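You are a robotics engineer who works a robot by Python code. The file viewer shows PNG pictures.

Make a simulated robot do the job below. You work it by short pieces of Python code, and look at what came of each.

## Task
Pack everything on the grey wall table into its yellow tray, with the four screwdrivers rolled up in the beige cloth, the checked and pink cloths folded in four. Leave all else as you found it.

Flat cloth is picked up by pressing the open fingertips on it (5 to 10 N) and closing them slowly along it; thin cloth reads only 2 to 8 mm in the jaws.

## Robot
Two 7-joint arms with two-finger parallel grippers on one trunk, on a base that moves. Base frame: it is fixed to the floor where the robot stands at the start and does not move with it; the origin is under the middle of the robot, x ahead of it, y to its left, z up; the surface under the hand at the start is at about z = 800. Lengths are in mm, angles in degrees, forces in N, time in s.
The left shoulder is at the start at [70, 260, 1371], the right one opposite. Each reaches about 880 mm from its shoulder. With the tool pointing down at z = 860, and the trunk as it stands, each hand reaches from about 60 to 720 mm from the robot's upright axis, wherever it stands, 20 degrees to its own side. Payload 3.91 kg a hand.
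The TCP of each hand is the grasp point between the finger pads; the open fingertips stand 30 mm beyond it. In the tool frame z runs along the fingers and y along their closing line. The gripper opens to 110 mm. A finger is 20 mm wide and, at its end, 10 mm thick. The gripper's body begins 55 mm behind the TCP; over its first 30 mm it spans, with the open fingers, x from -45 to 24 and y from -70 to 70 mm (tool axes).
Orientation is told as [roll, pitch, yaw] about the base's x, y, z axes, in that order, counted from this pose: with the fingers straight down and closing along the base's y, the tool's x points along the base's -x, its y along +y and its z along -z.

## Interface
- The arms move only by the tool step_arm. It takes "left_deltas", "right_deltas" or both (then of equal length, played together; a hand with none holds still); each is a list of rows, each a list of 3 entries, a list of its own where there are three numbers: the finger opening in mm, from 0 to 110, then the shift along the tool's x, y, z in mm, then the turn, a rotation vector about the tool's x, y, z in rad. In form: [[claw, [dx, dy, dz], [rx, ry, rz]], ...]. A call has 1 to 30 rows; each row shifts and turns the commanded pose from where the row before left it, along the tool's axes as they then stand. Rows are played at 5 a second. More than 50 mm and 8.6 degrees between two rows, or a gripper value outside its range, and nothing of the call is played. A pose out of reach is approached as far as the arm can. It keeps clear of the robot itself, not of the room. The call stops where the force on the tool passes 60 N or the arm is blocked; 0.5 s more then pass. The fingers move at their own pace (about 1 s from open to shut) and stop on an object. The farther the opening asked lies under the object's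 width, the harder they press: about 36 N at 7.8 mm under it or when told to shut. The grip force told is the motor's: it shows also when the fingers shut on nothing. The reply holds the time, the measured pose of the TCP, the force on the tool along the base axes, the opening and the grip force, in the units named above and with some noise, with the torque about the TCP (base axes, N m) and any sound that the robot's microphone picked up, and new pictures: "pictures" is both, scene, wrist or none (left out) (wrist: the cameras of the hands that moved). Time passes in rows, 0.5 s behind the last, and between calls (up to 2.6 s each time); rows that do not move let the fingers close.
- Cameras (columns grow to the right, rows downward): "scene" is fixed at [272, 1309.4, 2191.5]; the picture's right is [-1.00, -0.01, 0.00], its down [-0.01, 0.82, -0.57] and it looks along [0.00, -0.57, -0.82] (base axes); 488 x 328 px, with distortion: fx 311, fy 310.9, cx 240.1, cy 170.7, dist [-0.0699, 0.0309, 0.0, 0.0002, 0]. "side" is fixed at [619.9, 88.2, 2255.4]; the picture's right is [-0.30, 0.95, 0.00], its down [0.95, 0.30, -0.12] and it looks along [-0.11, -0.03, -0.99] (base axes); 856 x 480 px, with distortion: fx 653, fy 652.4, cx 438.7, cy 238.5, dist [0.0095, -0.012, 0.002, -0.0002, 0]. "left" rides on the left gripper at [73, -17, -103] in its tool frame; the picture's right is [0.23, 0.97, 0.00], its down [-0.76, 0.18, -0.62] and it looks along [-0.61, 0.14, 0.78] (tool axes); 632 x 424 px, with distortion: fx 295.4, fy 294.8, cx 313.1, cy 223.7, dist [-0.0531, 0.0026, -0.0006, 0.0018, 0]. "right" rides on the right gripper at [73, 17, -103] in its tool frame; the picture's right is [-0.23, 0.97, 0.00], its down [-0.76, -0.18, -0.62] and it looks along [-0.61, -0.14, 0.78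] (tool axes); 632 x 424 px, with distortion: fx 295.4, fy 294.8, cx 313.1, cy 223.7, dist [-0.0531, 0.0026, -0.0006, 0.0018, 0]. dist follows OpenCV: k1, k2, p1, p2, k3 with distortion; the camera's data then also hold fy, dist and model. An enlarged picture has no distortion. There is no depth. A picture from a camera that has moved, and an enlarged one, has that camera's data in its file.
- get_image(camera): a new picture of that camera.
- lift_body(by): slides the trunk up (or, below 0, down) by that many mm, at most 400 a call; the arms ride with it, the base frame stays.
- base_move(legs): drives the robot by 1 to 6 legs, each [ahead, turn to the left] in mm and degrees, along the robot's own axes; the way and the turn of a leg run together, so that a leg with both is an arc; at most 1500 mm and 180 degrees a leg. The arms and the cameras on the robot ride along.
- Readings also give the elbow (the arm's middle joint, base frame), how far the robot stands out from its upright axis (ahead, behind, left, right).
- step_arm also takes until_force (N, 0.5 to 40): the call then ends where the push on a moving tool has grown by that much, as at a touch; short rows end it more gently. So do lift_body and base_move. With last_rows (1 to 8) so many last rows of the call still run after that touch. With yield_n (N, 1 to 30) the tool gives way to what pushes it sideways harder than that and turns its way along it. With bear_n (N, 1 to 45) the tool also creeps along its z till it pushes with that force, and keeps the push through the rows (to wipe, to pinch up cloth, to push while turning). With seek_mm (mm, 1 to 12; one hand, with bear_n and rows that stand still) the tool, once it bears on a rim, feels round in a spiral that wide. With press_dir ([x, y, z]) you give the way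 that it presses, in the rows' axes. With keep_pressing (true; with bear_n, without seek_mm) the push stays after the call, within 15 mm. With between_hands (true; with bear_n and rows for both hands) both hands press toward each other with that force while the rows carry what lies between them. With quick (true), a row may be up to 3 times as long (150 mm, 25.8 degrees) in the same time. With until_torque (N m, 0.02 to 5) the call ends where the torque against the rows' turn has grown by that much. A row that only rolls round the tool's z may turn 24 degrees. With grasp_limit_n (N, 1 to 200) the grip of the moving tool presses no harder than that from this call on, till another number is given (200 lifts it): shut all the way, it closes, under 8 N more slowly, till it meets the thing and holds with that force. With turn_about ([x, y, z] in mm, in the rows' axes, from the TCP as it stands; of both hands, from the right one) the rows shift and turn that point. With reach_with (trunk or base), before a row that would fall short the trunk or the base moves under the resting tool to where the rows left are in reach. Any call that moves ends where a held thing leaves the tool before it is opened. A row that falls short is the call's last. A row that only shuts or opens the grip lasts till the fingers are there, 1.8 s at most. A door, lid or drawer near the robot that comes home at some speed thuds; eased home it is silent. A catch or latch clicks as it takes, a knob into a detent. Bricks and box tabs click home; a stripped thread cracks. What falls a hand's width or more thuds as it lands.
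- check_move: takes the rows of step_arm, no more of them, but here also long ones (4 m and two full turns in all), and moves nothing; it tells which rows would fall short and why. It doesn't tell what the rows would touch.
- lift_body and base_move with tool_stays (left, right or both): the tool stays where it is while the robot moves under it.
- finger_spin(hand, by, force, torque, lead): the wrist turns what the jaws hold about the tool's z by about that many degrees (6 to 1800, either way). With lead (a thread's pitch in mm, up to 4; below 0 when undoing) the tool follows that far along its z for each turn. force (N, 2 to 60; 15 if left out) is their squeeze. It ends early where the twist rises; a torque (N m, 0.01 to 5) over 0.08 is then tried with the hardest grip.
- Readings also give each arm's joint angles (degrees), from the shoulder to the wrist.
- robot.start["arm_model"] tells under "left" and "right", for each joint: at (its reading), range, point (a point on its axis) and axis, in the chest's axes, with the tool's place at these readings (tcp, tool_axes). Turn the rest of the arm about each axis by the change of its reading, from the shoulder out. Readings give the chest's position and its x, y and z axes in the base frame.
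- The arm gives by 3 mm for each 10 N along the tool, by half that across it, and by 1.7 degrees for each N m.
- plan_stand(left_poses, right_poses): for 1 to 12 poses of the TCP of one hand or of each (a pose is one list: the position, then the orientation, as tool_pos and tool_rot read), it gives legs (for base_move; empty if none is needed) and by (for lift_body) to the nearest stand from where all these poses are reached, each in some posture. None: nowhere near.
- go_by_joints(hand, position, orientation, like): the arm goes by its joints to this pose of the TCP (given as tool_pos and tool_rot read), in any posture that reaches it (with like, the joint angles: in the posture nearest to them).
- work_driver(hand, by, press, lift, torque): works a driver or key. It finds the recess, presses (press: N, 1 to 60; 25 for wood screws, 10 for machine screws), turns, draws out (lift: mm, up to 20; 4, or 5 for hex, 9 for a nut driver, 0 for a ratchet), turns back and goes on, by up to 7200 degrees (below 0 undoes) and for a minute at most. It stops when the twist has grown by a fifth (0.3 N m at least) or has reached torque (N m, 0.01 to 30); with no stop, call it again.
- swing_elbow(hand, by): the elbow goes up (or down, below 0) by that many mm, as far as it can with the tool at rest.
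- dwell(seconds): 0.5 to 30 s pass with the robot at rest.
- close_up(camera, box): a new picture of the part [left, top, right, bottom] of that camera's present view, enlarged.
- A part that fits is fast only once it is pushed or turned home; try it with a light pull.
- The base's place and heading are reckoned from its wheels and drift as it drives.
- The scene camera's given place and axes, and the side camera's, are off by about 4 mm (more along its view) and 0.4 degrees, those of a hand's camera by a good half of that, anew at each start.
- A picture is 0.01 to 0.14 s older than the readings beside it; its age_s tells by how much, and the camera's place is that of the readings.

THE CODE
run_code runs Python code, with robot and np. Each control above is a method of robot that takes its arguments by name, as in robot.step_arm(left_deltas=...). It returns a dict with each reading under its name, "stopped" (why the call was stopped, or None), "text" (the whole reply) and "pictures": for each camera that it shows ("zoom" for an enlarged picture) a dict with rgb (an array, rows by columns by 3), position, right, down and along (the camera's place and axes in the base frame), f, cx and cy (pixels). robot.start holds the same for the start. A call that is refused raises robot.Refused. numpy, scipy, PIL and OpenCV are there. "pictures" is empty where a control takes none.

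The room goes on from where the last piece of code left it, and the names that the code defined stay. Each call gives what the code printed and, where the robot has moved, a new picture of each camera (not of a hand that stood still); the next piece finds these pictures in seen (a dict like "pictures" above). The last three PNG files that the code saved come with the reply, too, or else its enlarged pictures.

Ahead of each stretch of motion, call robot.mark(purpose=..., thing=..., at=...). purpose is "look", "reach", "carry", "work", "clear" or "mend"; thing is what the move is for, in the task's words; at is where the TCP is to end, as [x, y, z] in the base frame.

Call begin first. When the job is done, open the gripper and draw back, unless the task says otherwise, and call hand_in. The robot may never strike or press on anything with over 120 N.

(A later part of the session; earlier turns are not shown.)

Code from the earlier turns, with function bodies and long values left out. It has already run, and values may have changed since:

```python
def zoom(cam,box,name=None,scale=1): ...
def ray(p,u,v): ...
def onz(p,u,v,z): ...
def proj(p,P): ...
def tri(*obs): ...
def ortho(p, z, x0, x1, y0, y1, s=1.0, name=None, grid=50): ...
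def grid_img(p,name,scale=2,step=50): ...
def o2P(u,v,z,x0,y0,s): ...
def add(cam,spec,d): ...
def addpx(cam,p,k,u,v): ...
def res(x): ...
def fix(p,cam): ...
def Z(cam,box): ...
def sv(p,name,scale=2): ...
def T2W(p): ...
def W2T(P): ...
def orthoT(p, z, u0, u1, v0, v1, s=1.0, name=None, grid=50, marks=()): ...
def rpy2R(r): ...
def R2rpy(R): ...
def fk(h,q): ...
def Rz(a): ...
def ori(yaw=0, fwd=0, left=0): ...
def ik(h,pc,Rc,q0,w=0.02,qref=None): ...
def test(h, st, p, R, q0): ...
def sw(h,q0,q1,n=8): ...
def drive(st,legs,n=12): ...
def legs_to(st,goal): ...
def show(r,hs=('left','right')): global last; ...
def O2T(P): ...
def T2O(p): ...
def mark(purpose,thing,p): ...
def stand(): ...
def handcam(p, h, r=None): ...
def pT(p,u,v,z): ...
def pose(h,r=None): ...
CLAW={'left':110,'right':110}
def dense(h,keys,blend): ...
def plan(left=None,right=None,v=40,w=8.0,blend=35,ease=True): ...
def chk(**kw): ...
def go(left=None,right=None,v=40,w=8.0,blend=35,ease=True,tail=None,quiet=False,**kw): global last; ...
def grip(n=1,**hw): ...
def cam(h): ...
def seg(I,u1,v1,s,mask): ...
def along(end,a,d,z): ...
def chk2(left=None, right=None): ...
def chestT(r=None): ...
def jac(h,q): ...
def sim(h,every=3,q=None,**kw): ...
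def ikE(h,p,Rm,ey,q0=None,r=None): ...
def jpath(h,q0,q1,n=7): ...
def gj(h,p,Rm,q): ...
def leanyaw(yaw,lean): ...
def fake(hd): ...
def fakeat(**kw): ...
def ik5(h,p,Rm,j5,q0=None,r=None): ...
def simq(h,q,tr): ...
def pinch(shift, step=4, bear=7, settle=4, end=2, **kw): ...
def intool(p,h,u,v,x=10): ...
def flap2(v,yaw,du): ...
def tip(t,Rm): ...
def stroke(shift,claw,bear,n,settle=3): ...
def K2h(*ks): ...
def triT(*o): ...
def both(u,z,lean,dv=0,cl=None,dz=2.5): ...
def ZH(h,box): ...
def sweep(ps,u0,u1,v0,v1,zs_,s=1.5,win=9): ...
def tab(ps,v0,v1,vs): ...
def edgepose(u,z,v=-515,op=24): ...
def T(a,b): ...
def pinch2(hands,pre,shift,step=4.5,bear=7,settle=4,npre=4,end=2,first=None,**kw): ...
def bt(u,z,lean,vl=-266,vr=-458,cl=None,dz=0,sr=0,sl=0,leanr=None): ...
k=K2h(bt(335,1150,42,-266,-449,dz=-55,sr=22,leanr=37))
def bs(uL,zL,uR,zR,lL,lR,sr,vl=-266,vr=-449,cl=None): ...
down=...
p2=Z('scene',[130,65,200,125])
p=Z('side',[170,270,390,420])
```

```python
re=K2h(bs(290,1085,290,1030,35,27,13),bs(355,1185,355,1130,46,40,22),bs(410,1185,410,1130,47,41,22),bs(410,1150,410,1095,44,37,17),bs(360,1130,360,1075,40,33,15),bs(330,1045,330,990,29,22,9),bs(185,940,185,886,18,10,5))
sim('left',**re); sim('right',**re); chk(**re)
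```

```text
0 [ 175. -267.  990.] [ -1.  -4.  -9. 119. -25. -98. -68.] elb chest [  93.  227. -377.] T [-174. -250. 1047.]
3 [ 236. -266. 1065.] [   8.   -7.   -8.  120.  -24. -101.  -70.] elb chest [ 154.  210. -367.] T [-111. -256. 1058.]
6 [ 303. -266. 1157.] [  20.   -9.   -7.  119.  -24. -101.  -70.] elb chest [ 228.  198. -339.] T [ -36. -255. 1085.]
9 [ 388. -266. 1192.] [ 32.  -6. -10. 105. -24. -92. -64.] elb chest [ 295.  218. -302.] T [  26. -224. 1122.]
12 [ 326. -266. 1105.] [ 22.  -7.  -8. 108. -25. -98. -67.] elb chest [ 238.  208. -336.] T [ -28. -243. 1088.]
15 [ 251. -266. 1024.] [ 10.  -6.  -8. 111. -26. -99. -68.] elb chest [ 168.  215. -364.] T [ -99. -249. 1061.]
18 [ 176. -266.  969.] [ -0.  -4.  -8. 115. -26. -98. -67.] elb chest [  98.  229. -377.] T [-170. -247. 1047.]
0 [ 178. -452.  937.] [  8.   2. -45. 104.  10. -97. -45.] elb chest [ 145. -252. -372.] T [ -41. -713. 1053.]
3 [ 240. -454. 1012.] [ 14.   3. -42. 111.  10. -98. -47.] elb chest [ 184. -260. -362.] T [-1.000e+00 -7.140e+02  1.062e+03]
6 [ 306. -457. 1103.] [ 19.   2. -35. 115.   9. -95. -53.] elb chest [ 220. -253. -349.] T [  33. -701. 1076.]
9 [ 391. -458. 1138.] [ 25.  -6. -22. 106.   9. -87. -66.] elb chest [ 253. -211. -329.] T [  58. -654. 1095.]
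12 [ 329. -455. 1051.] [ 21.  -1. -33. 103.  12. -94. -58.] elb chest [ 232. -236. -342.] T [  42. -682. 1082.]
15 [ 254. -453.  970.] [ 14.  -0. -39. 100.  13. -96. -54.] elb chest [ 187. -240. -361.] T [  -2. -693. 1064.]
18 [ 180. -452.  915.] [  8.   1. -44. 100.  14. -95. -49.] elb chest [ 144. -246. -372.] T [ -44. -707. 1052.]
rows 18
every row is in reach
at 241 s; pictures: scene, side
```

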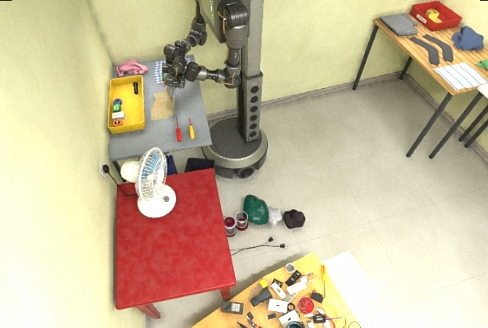

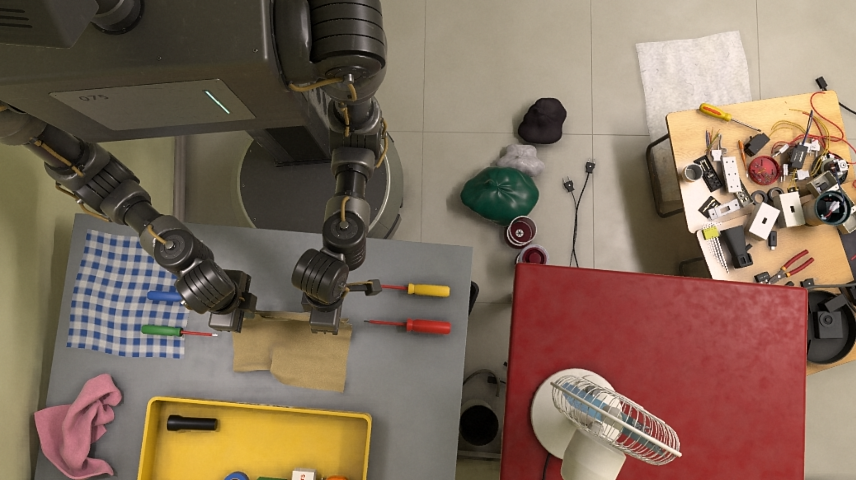

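```python
re=K2h(bs(290,1085,290,1030,35,27,13),bs(355,1175,355,1120,46,40,22),bs(412,1175,412,1120,47,41,22),bs(412,1135,412,1080,44,37,17),bs(360,1118,360,1063,40,33,15),bs(330,1035,330,980,29,22,9),bs(185,935,185,882,18,10,5))
go(**re,v=[36,32,18,14,16,22,28],blend=20)
p2=Z('scene',[130,65,200,125]); sv(p2,'c.png',2.2)
p=Z('side',[170,270,390,420]); sv(p,'b.png',1.4)
```

```text
t 247.2 stopped None base [344.2, -415.8, 22.2] chestz 1425.0
  left T [ 175.  -265.7  963.5] rot [17.8, 0.2, -77.5] F [0.1, 0.1, -0.1] w 2.0 g 35.8 elb [-172. -243. 1047.] q [ -0.  -3.  -9. 114. -26. -97. -66.]
  right T [ 180.4 -451.5  912.1] rot [-10.2, -5.1, 103.0] F [0.0, 0.0, -0.4] w 2.4 g 36.2 elb [ -46. -707. 1053.] q [  8.   1. -44.  99.  12. -94. -48.]
  > left joints allow a turn about the tool's z of: [60.0, -280.0]
  > right joints allow a turn about the tool's z of: [270.0, -180.0]
  rows 27 err {'left': array([-0.7,  0.3, -0. ]), 'right': array([0.6, 0.1, 0.7])}
at 248 s; pictures: scene, right, left, side, c.png, b.png
```

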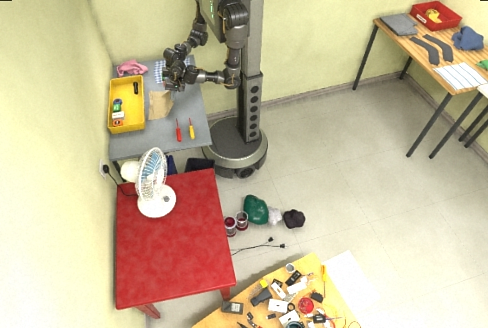

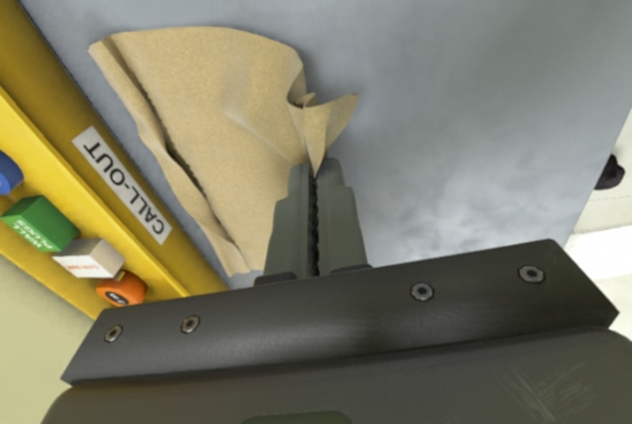

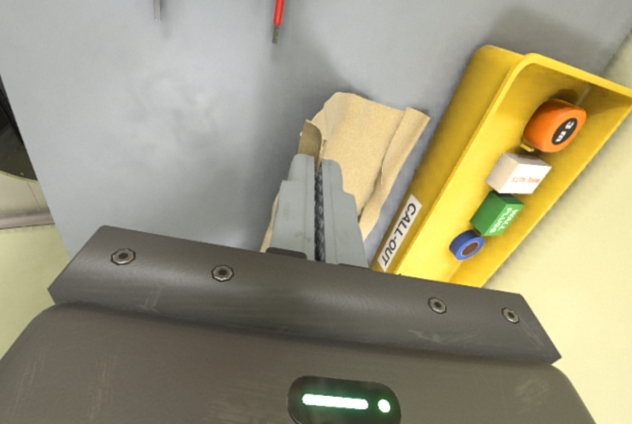

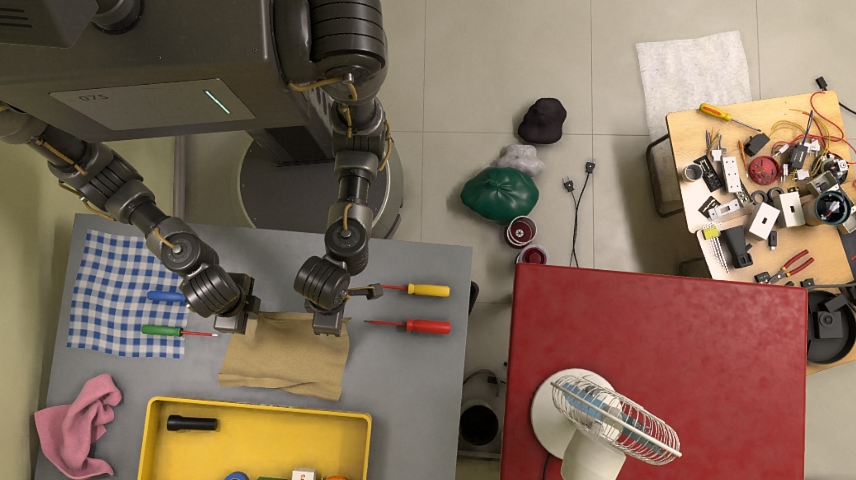

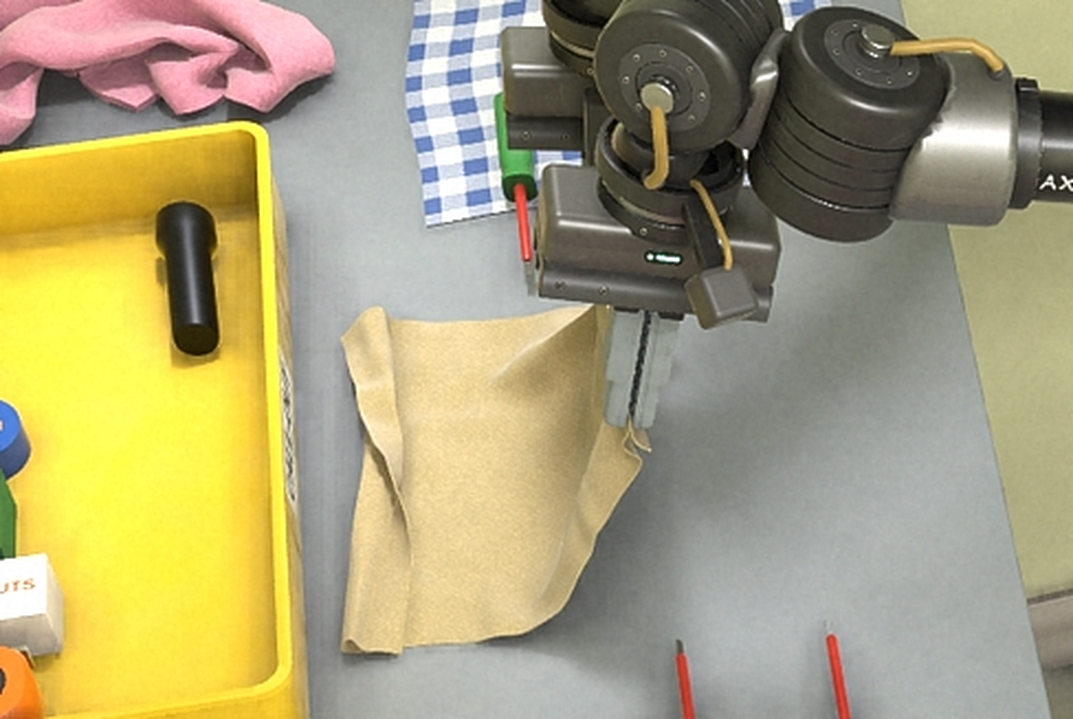

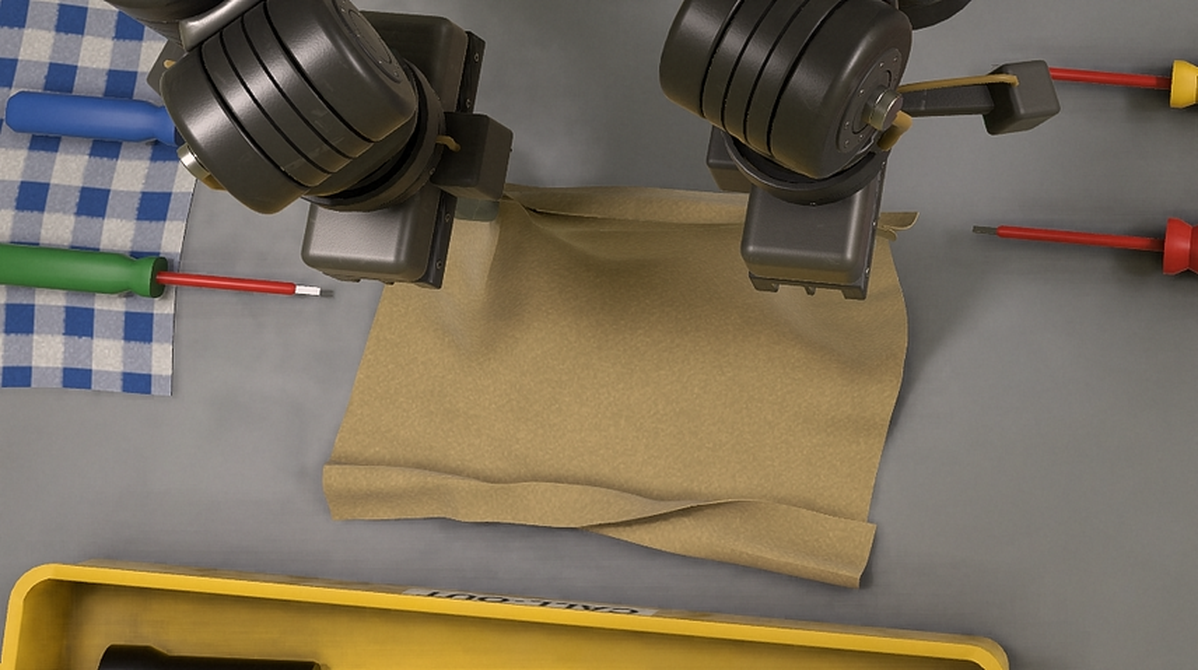

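```python
re=K2h(bs(270,1005,270,952,27,19,9),bs(340,1078,340,1026,34,27,12))
go(**re,v=[30,20],blend=20)
p2=Z('scene',[130,65,200,125]); sv(p2,'c.png',2.2)
sv(ZH('left',[100,0,380,260]),'a.png',1.5);sv(ZH('right',[200,0,520,260]),'b.png',1.5)
```

```text
t 250.3 stopped None base [344.2, -415.8, 22.2] chestz 1424.7
  left T [ 323.6 -266.4 1103.2] rot [34.0, -0.1, -77.3] F [-0.5, 0.0, 0.1] w 2.0 g 36.4 elb [ -32. -243. 1086.] q [ 21.  -7.  -8. 109. -25. -97. -67.]
  right T [ 326.7 -454.2 1052.6] rot [-27.2, -11.4, 105.7] F [0.1, -0.5, -0.6] w 2.4 g 36.5 elb [  41. -684. 1082.] q [ 21.  -1. -34. 104.  14. -94. -59.]
  > left joints allow a turn about the tool's z of: [30.0, -290.0]
  > right joints allow a turn about the tool's z of: [270.0, -150.0]
  rows 10 err {'left': array([ 0.4, -0.4,  0.3]), 'right': array([0.2, 0.8, 0.5])}
at 251 s; pictures: scene, right, left, side, c.png, a.png, b.png
```

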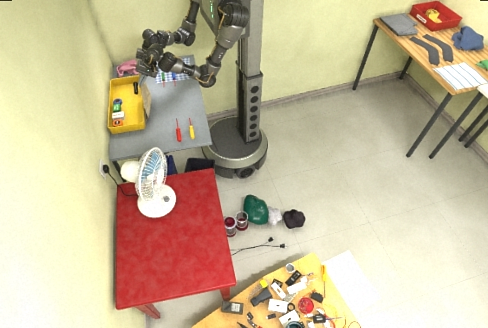

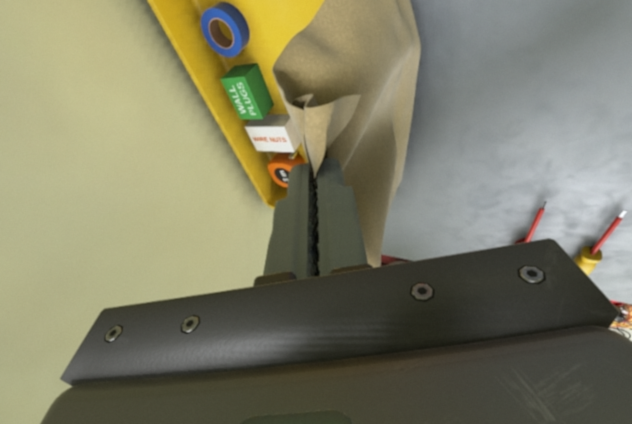

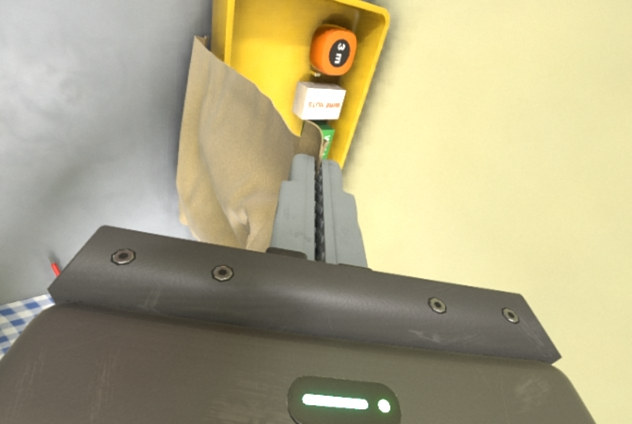

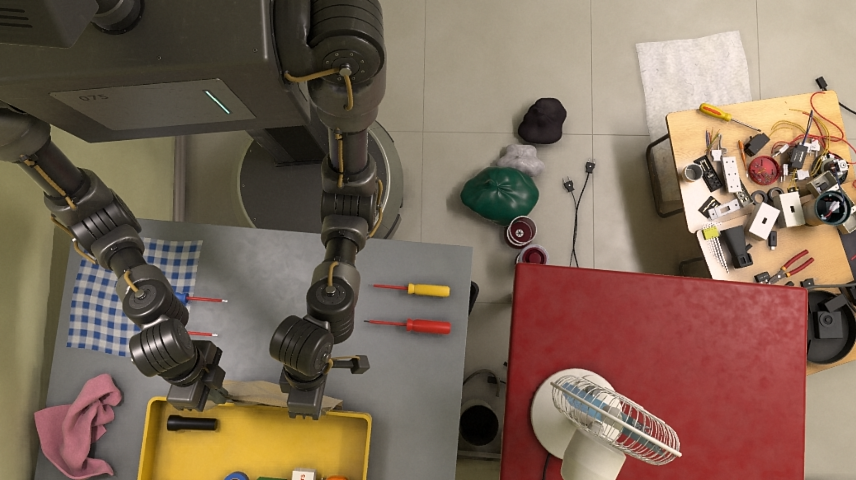

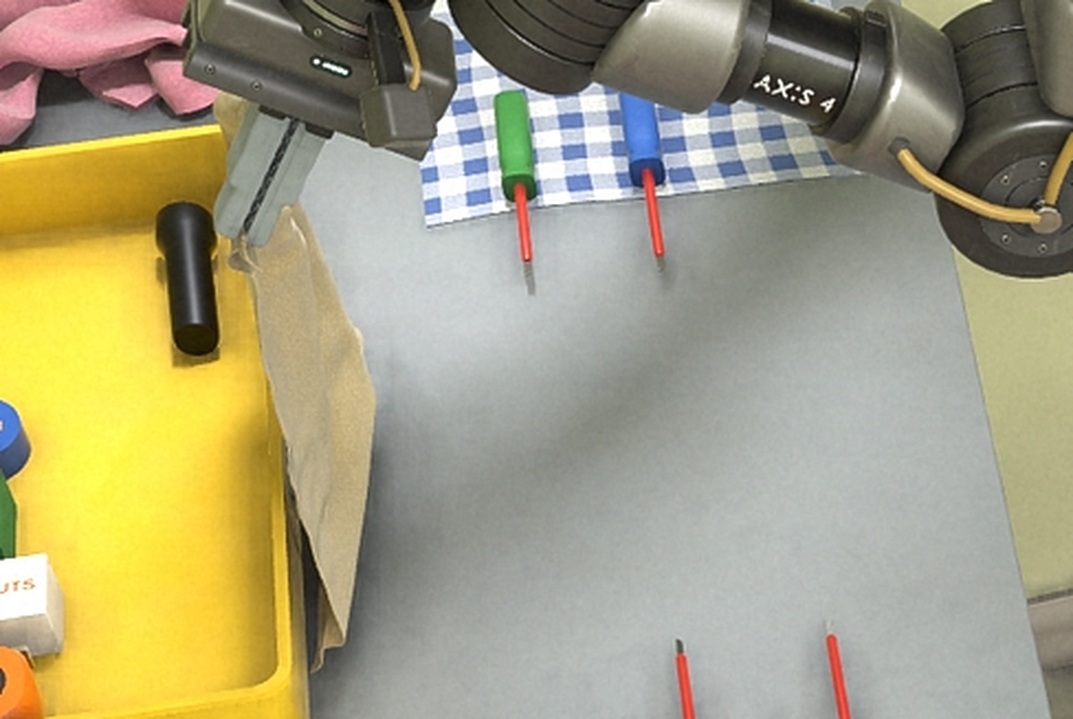

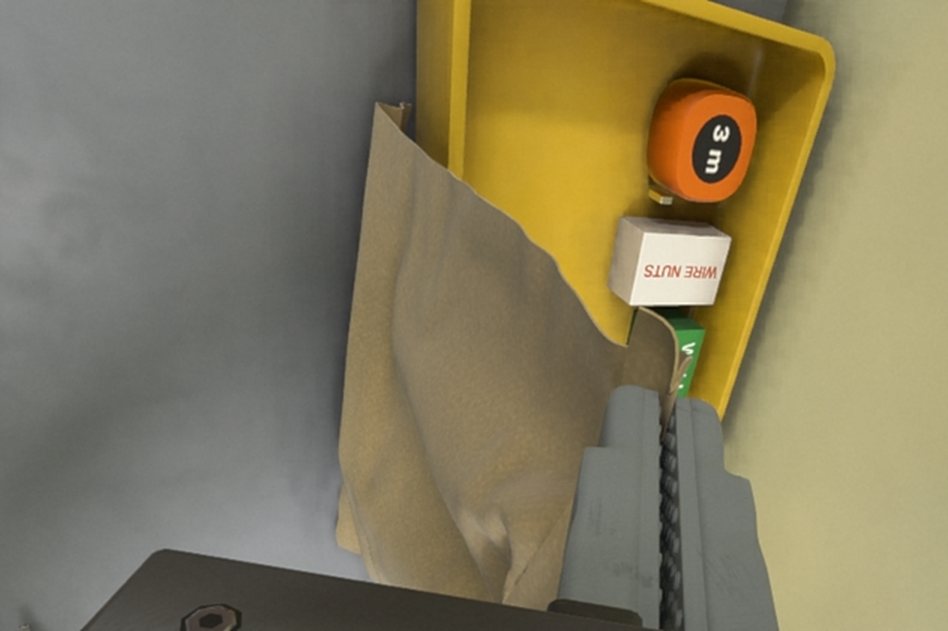

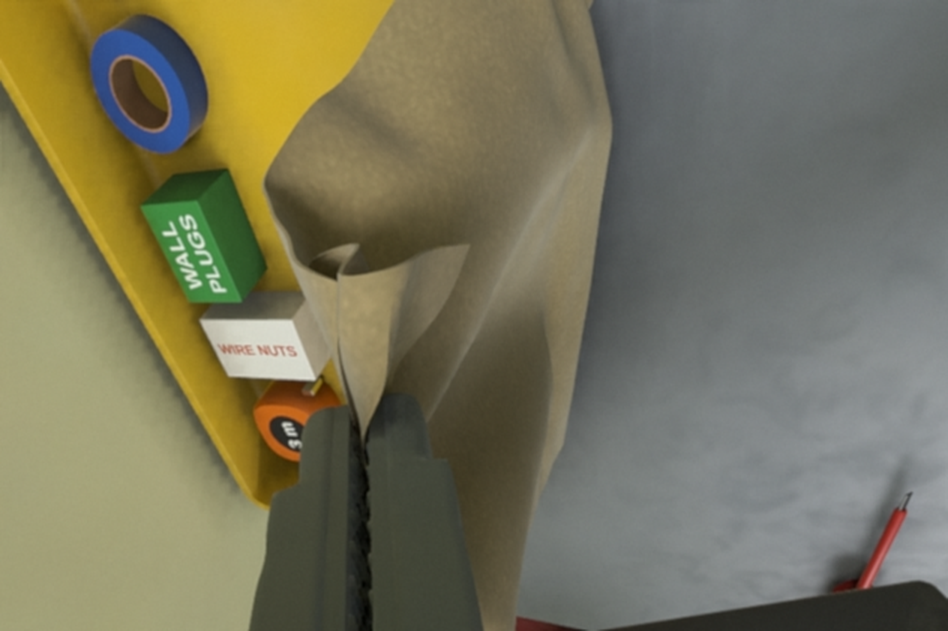

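```python
sv(ZH('left',[170,20,240,70]),'a.png',1.5);sv(ZH('left',[150,180,220,250]),'b.png',1.2)
sv(Z('scene',[140,85,165,120]),'c.png',2.2)
```

```text
at 251 s; pictures: a.png, b.png, c.png
```

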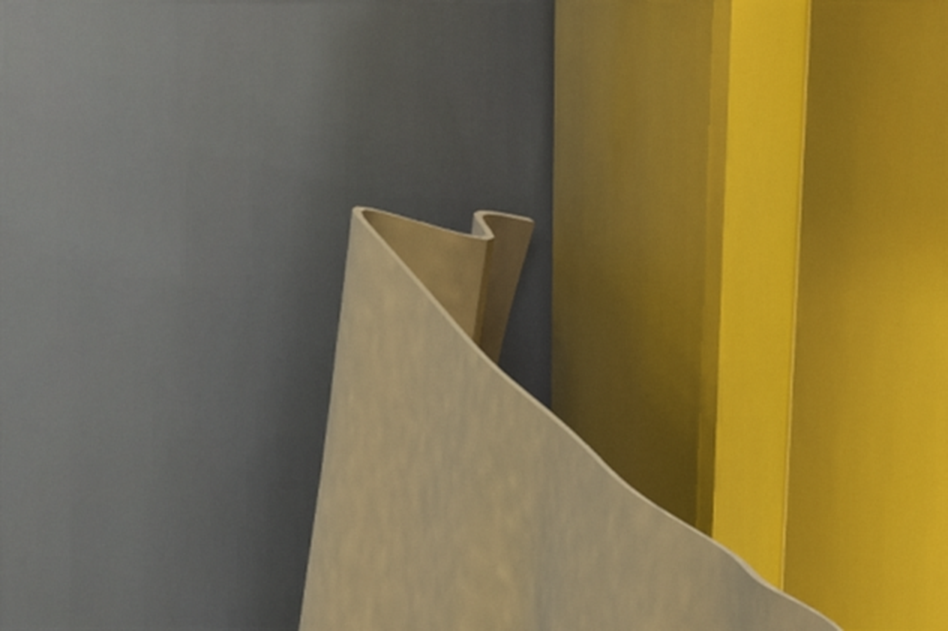

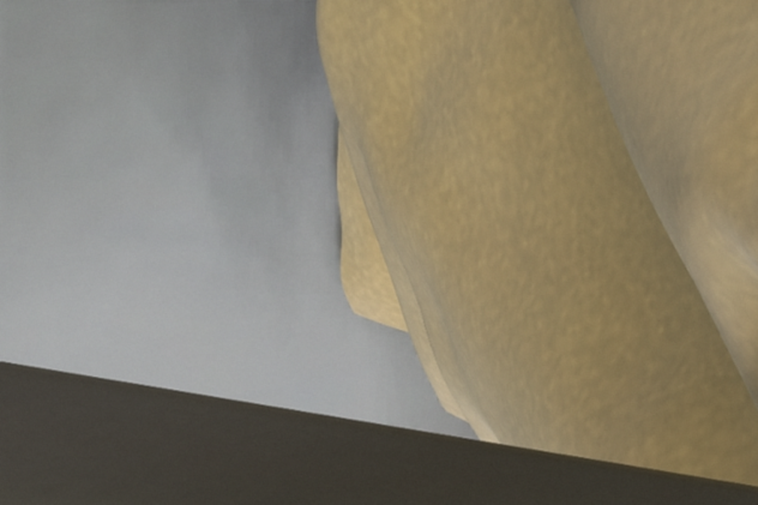

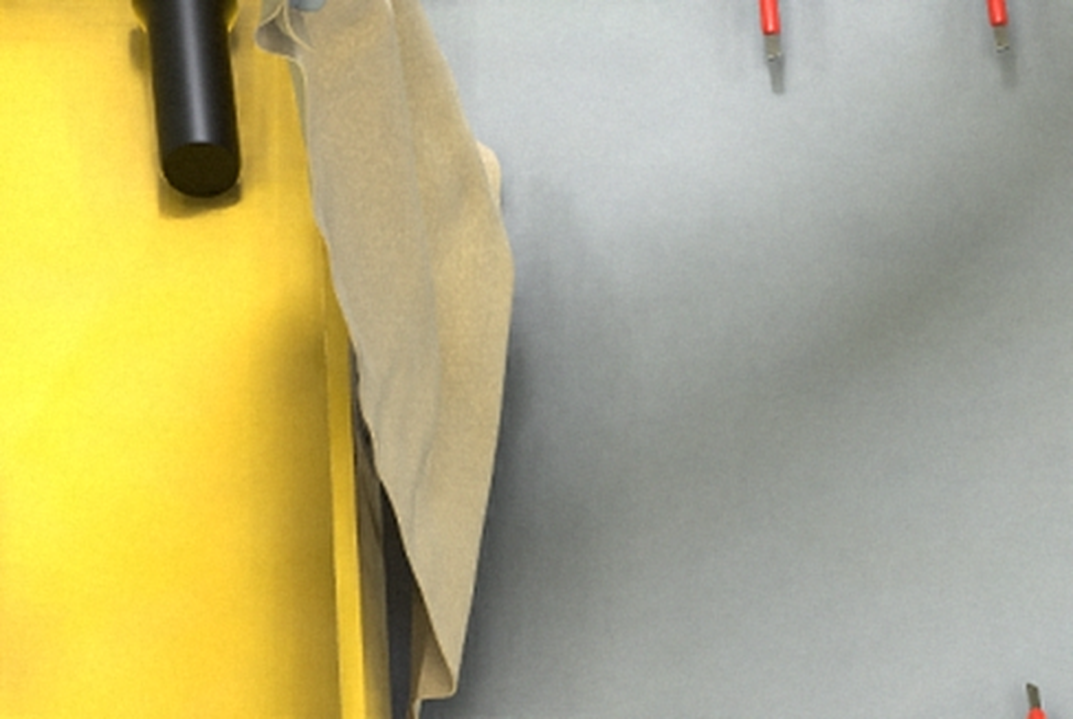

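```python
re=K2h(bs(346,1104,346,1052,37,30,14),bs(325,1096,325,1044,36,29,13),bs(185,965,185,912,21,12,6))
go(**re,v=[10,12,26],blend=6)
p2=Z('scene',[130,65,200,125]); sv(p2,'c.png',2.2)
p=Z('side',[170,270,390,420]); sv(p,'b.png',1.4)
```

```text
t 254.3 stopped None base [344.2, -415.8, 22.2] chestz 1424.8
  left T [ 174.3 -265.5  992.4] rot [20.8, -0.1, -77.4] F [0.1, -0.1, 0.1] w 2.0 g 35.4 elb [-173. -255. 1048.] q [ -1.  -5.  -7. 120. -26. -99. -69.]
  right T [ 178.5 -452.7  939.7] rot [-12.1, -6.1, 102.9] F [0.0, 0.1, -0.1] w 2.4 g 35.8 elb [ -36. -718. 1054.] q [  9.   3. -47. 105.  14. -97. -46.]
  > left joints allow a turn about the tool's z of: [50.0, -260.0]
  > right joints allow a turn about the tool's z of: [250.0, -160.0]
  rows 13 err {'left': array([ 0. ,  0.5, -0.6]), 'right': array([-0.3, -0.5, -1.5])}
at 255 s; pictures: scene, right, left, side, c.png, b.png
```

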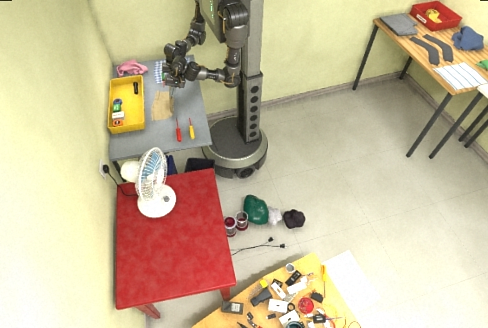

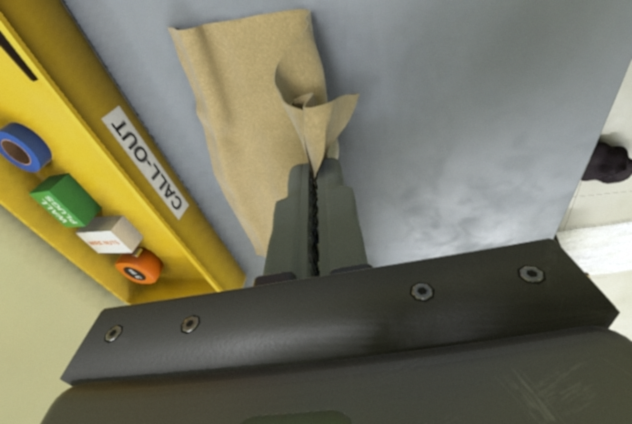

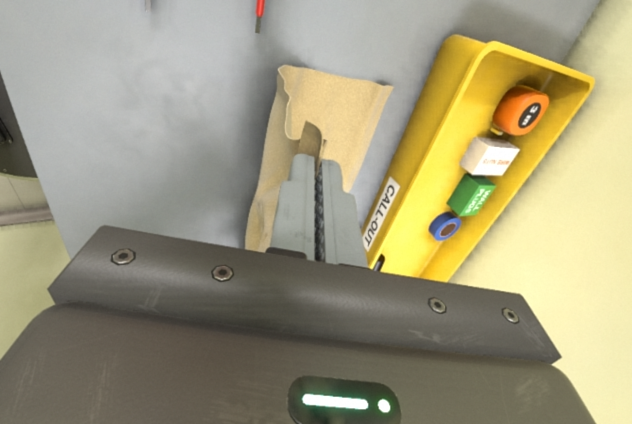

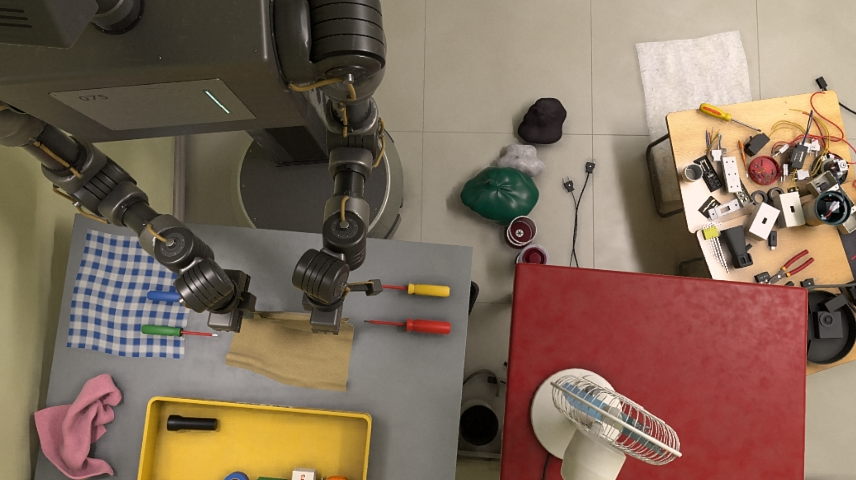

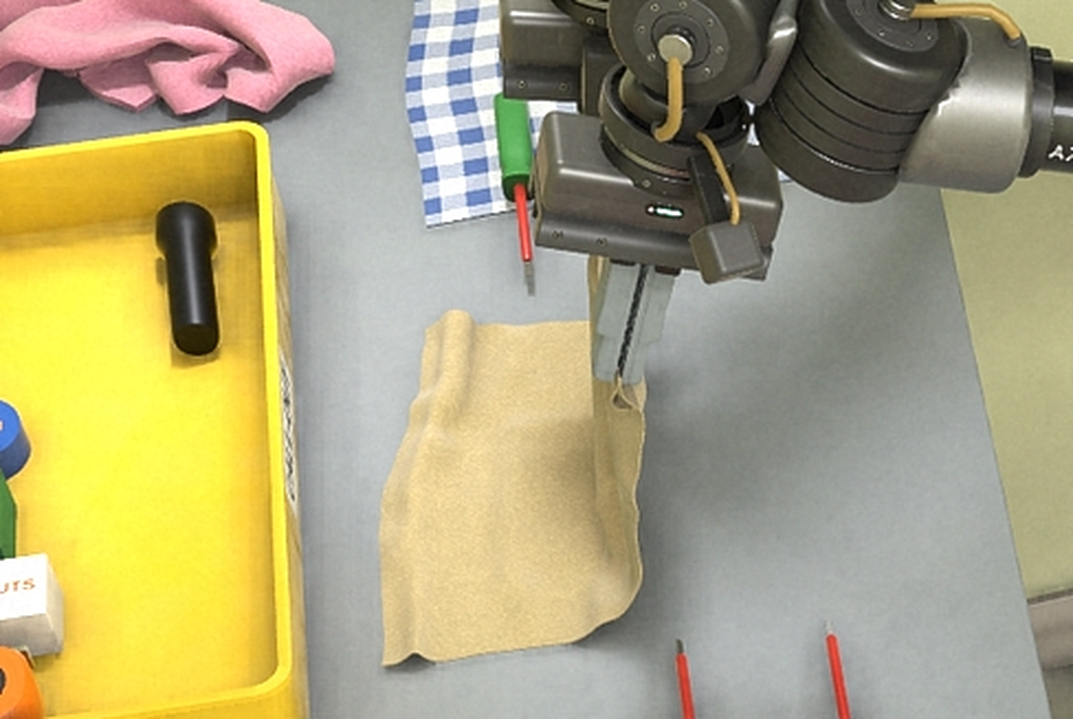

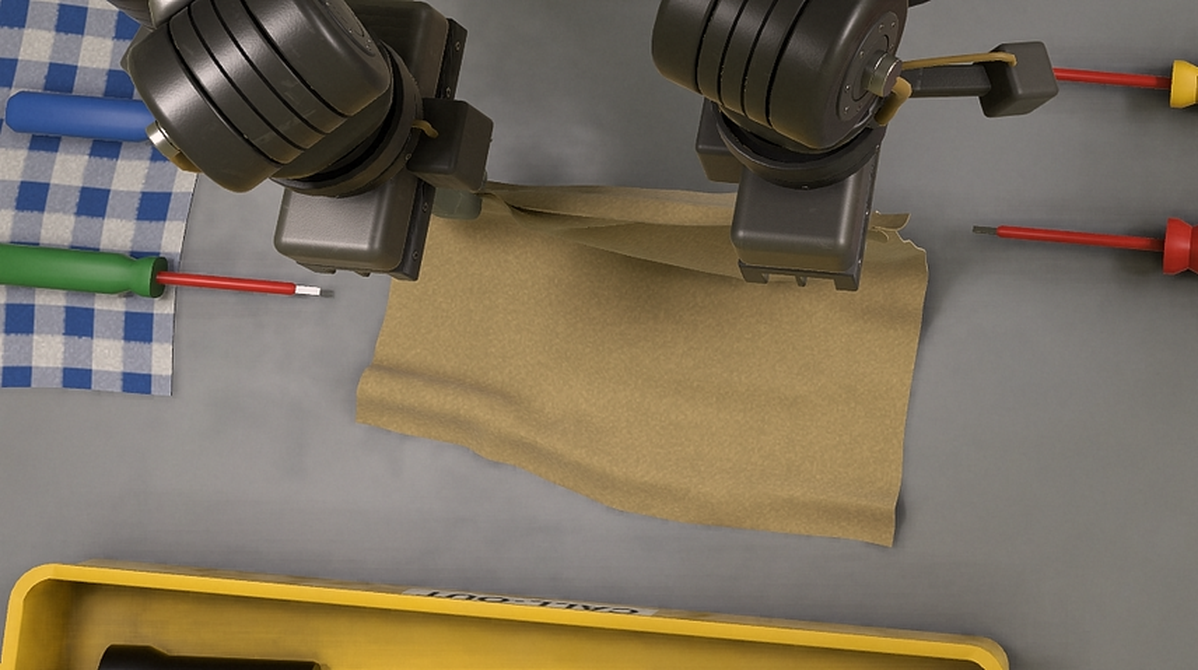

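```python
re=K2h(bs(90,874,100,832,9,3,1,vr=-452),bs(20,812,66,812,1,0,0,vr=-451),bs(20,806,66,807,0,0,0,vr=-451))
chk(**re)
go(**re,v=[26,20,6],blend=10)
p=Z('side',[170,230,390,420]); orthoT(p,802,-30,370,-560,-200,2.6,'c.png',grid=20)
sv(ZH('left',[160,40,460,260]),'a.png',1.3);sv(ZH('right',[160,20,480,260]),'b.png',1.3)
```

```text
rows 7
every row is in reach
t 257.7 stopped None base [344.2, -415.8, 22.2] chestz 1424.8
  left T [  19.8 -265.8  835.7] rot [0.4, 0.1, -77.3] F [0.6, 0.4, 0.3] w 2.0 g 36.2 elb [-282. -216. 1053.] q [-16.   4. -12. 107. -26. -90. -61.]
  right T [  66.5 -450.8  837.4] rot [-0.3, 0.0, 102.8] F [0.5, 0.0, 0.5] w 2.4 g 35.3 elb [ -97. -714. 1046.] q [  0.   1. -52.  93.  14. -92. -42.]
  > left joints allow a turn about the tool's z of: [150.0, -300.0]
  > right joints allow a turn about the tool's z of: [270.0, -200.0]
  rows 12 err {'left': array([-0.2,  0.2, -0.3]), 'right': array([0.5, 0.2, 0.4])}
at 258 s; pictures: scene, right, left, side, c.png, a.png, b.png
```

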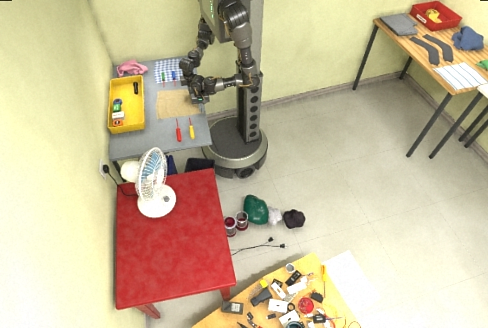

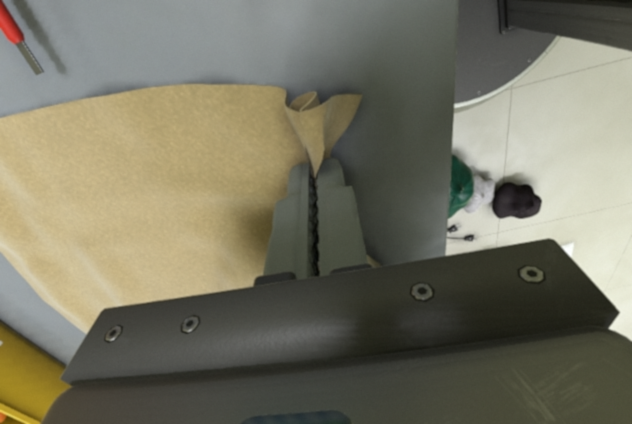

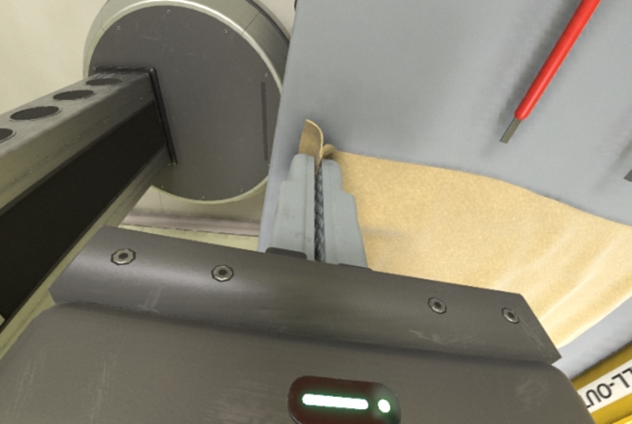

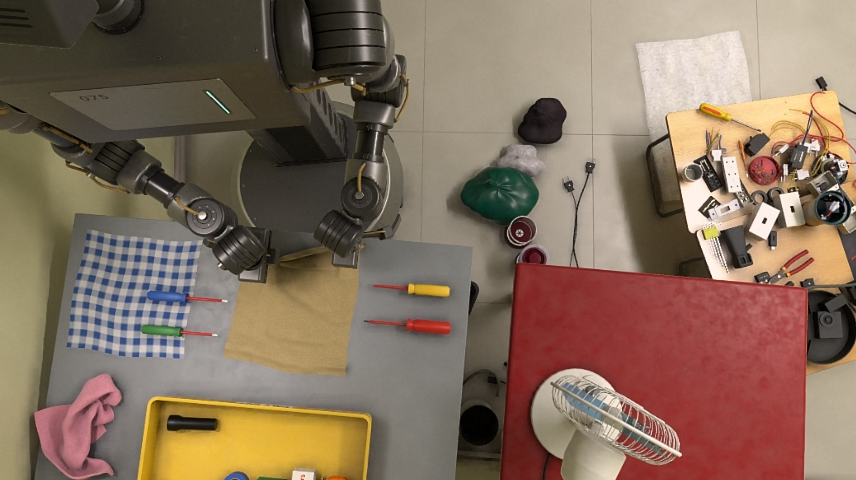

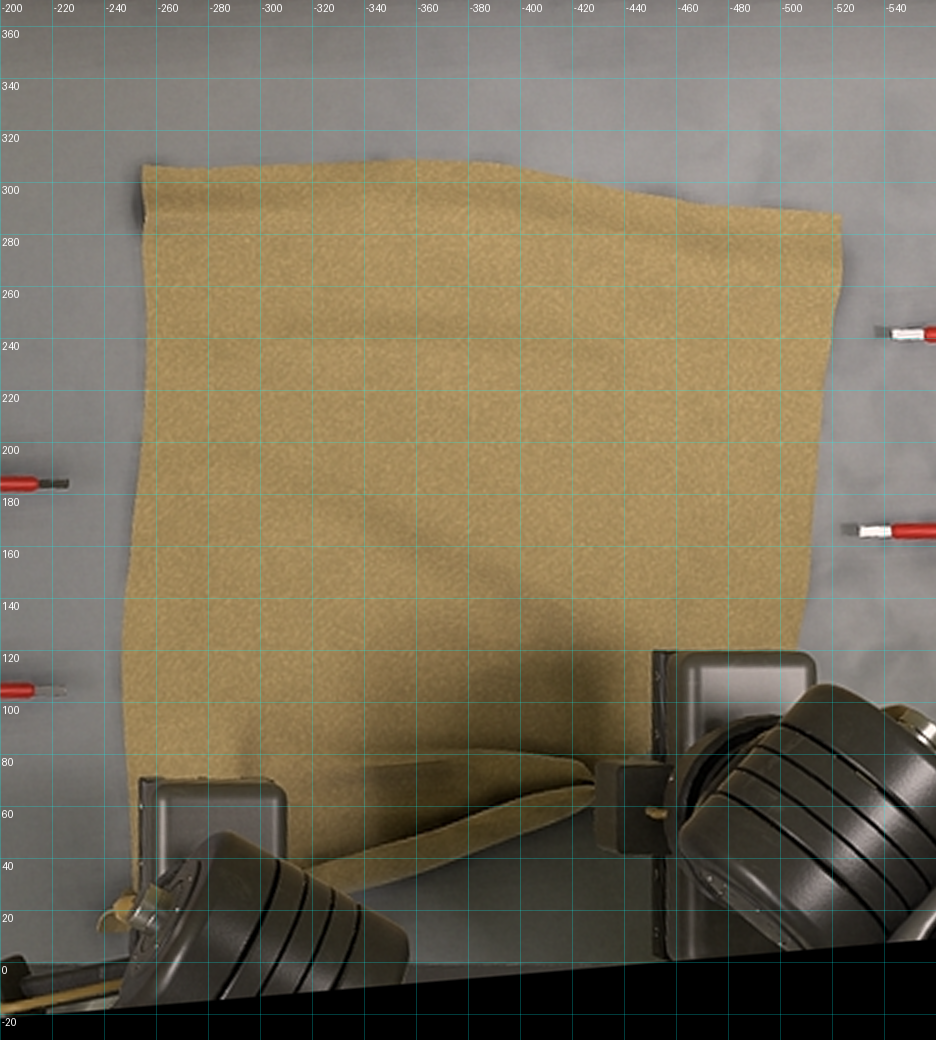

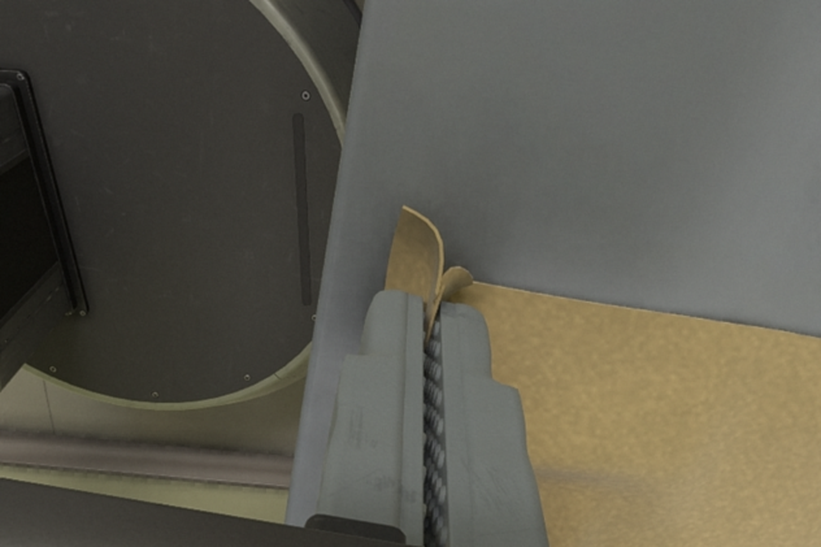

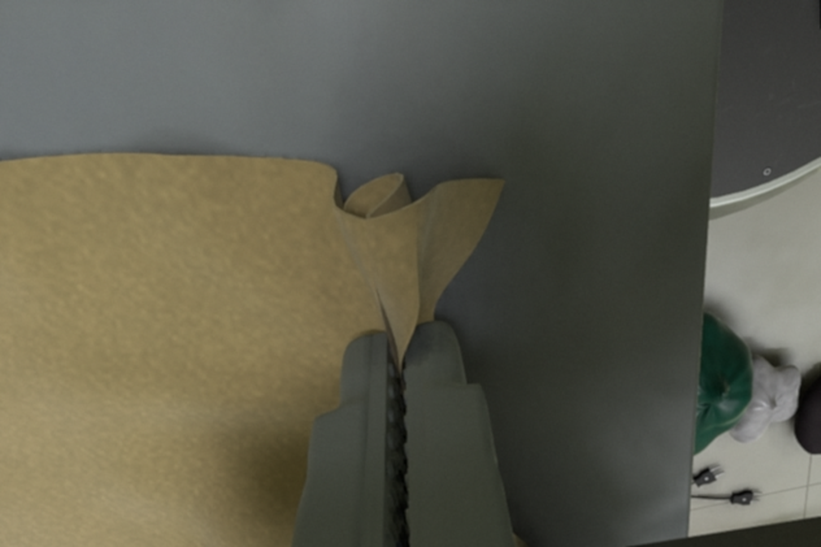

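```python
def unpinch(op,sh,bear=4,n=8,settle=4):
    a={}
    for h in op:
        Rm=pose(h)[1];d=(Rm.T@np.array(sh[h],float)/n).round(3).tolist()
        a[h+'_deltas']=[[0,[0,0,0],[0,0,0]]]*settle+[[round(op[h]*(i+1)/n,1),d,[0,0,0]] for i in range(n)]+[[op[h],[0,0,0],[0,0,0]]]
        CLAW[h]=op[h]
    return show(robot.step_arm(bear_n=bear,**a),tuple(op))
mark('mend','beige cloth',[40,-451,832])
unpinch({'left':22,'right':54},{'left':(-10,0,0),'right':(-26,0,0)})
sv(ZH('left',[160,40,460,260]),'a.png',1.3);sv(ZH('right',[160,20,480,260]),'b.png',1.3)
p=Z('side',[170,230,390,420]); orthoT(p,802,-30,370,-560,-200,2.6,'c.png',grid=20)
```

```text
t 260.8 stopped None base [344.2, -415.8, 22.2] chestz 1424.7
  left T [  11.  -266.5  831.3] rot [0.4, 0.2, -77.4] F [0.8, 0.2, 3.0] w 22.1 g 0.2 elb [-288. -210. 1055.] q [-17.   5. -14. 107. -26. -89. -59.]
  right T [  41.4 -451.1  831.3] rot [-0.4, -0.1, 102.7] F [0.9, 0.9, 3.0] w 54.4 g 0.2 elb [-106. -724. 1045.] q [ -1.   3. -56.  94.  15. -91. -39.]
  > left joints allow a turn about the tool's z of: [150.0, -310.0]
  > right joints allow a turn about the tool's z of: [270.0, -210.0]
at 261 s; pictures: scene, right, left, side, a.png, b.png, c.png
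```

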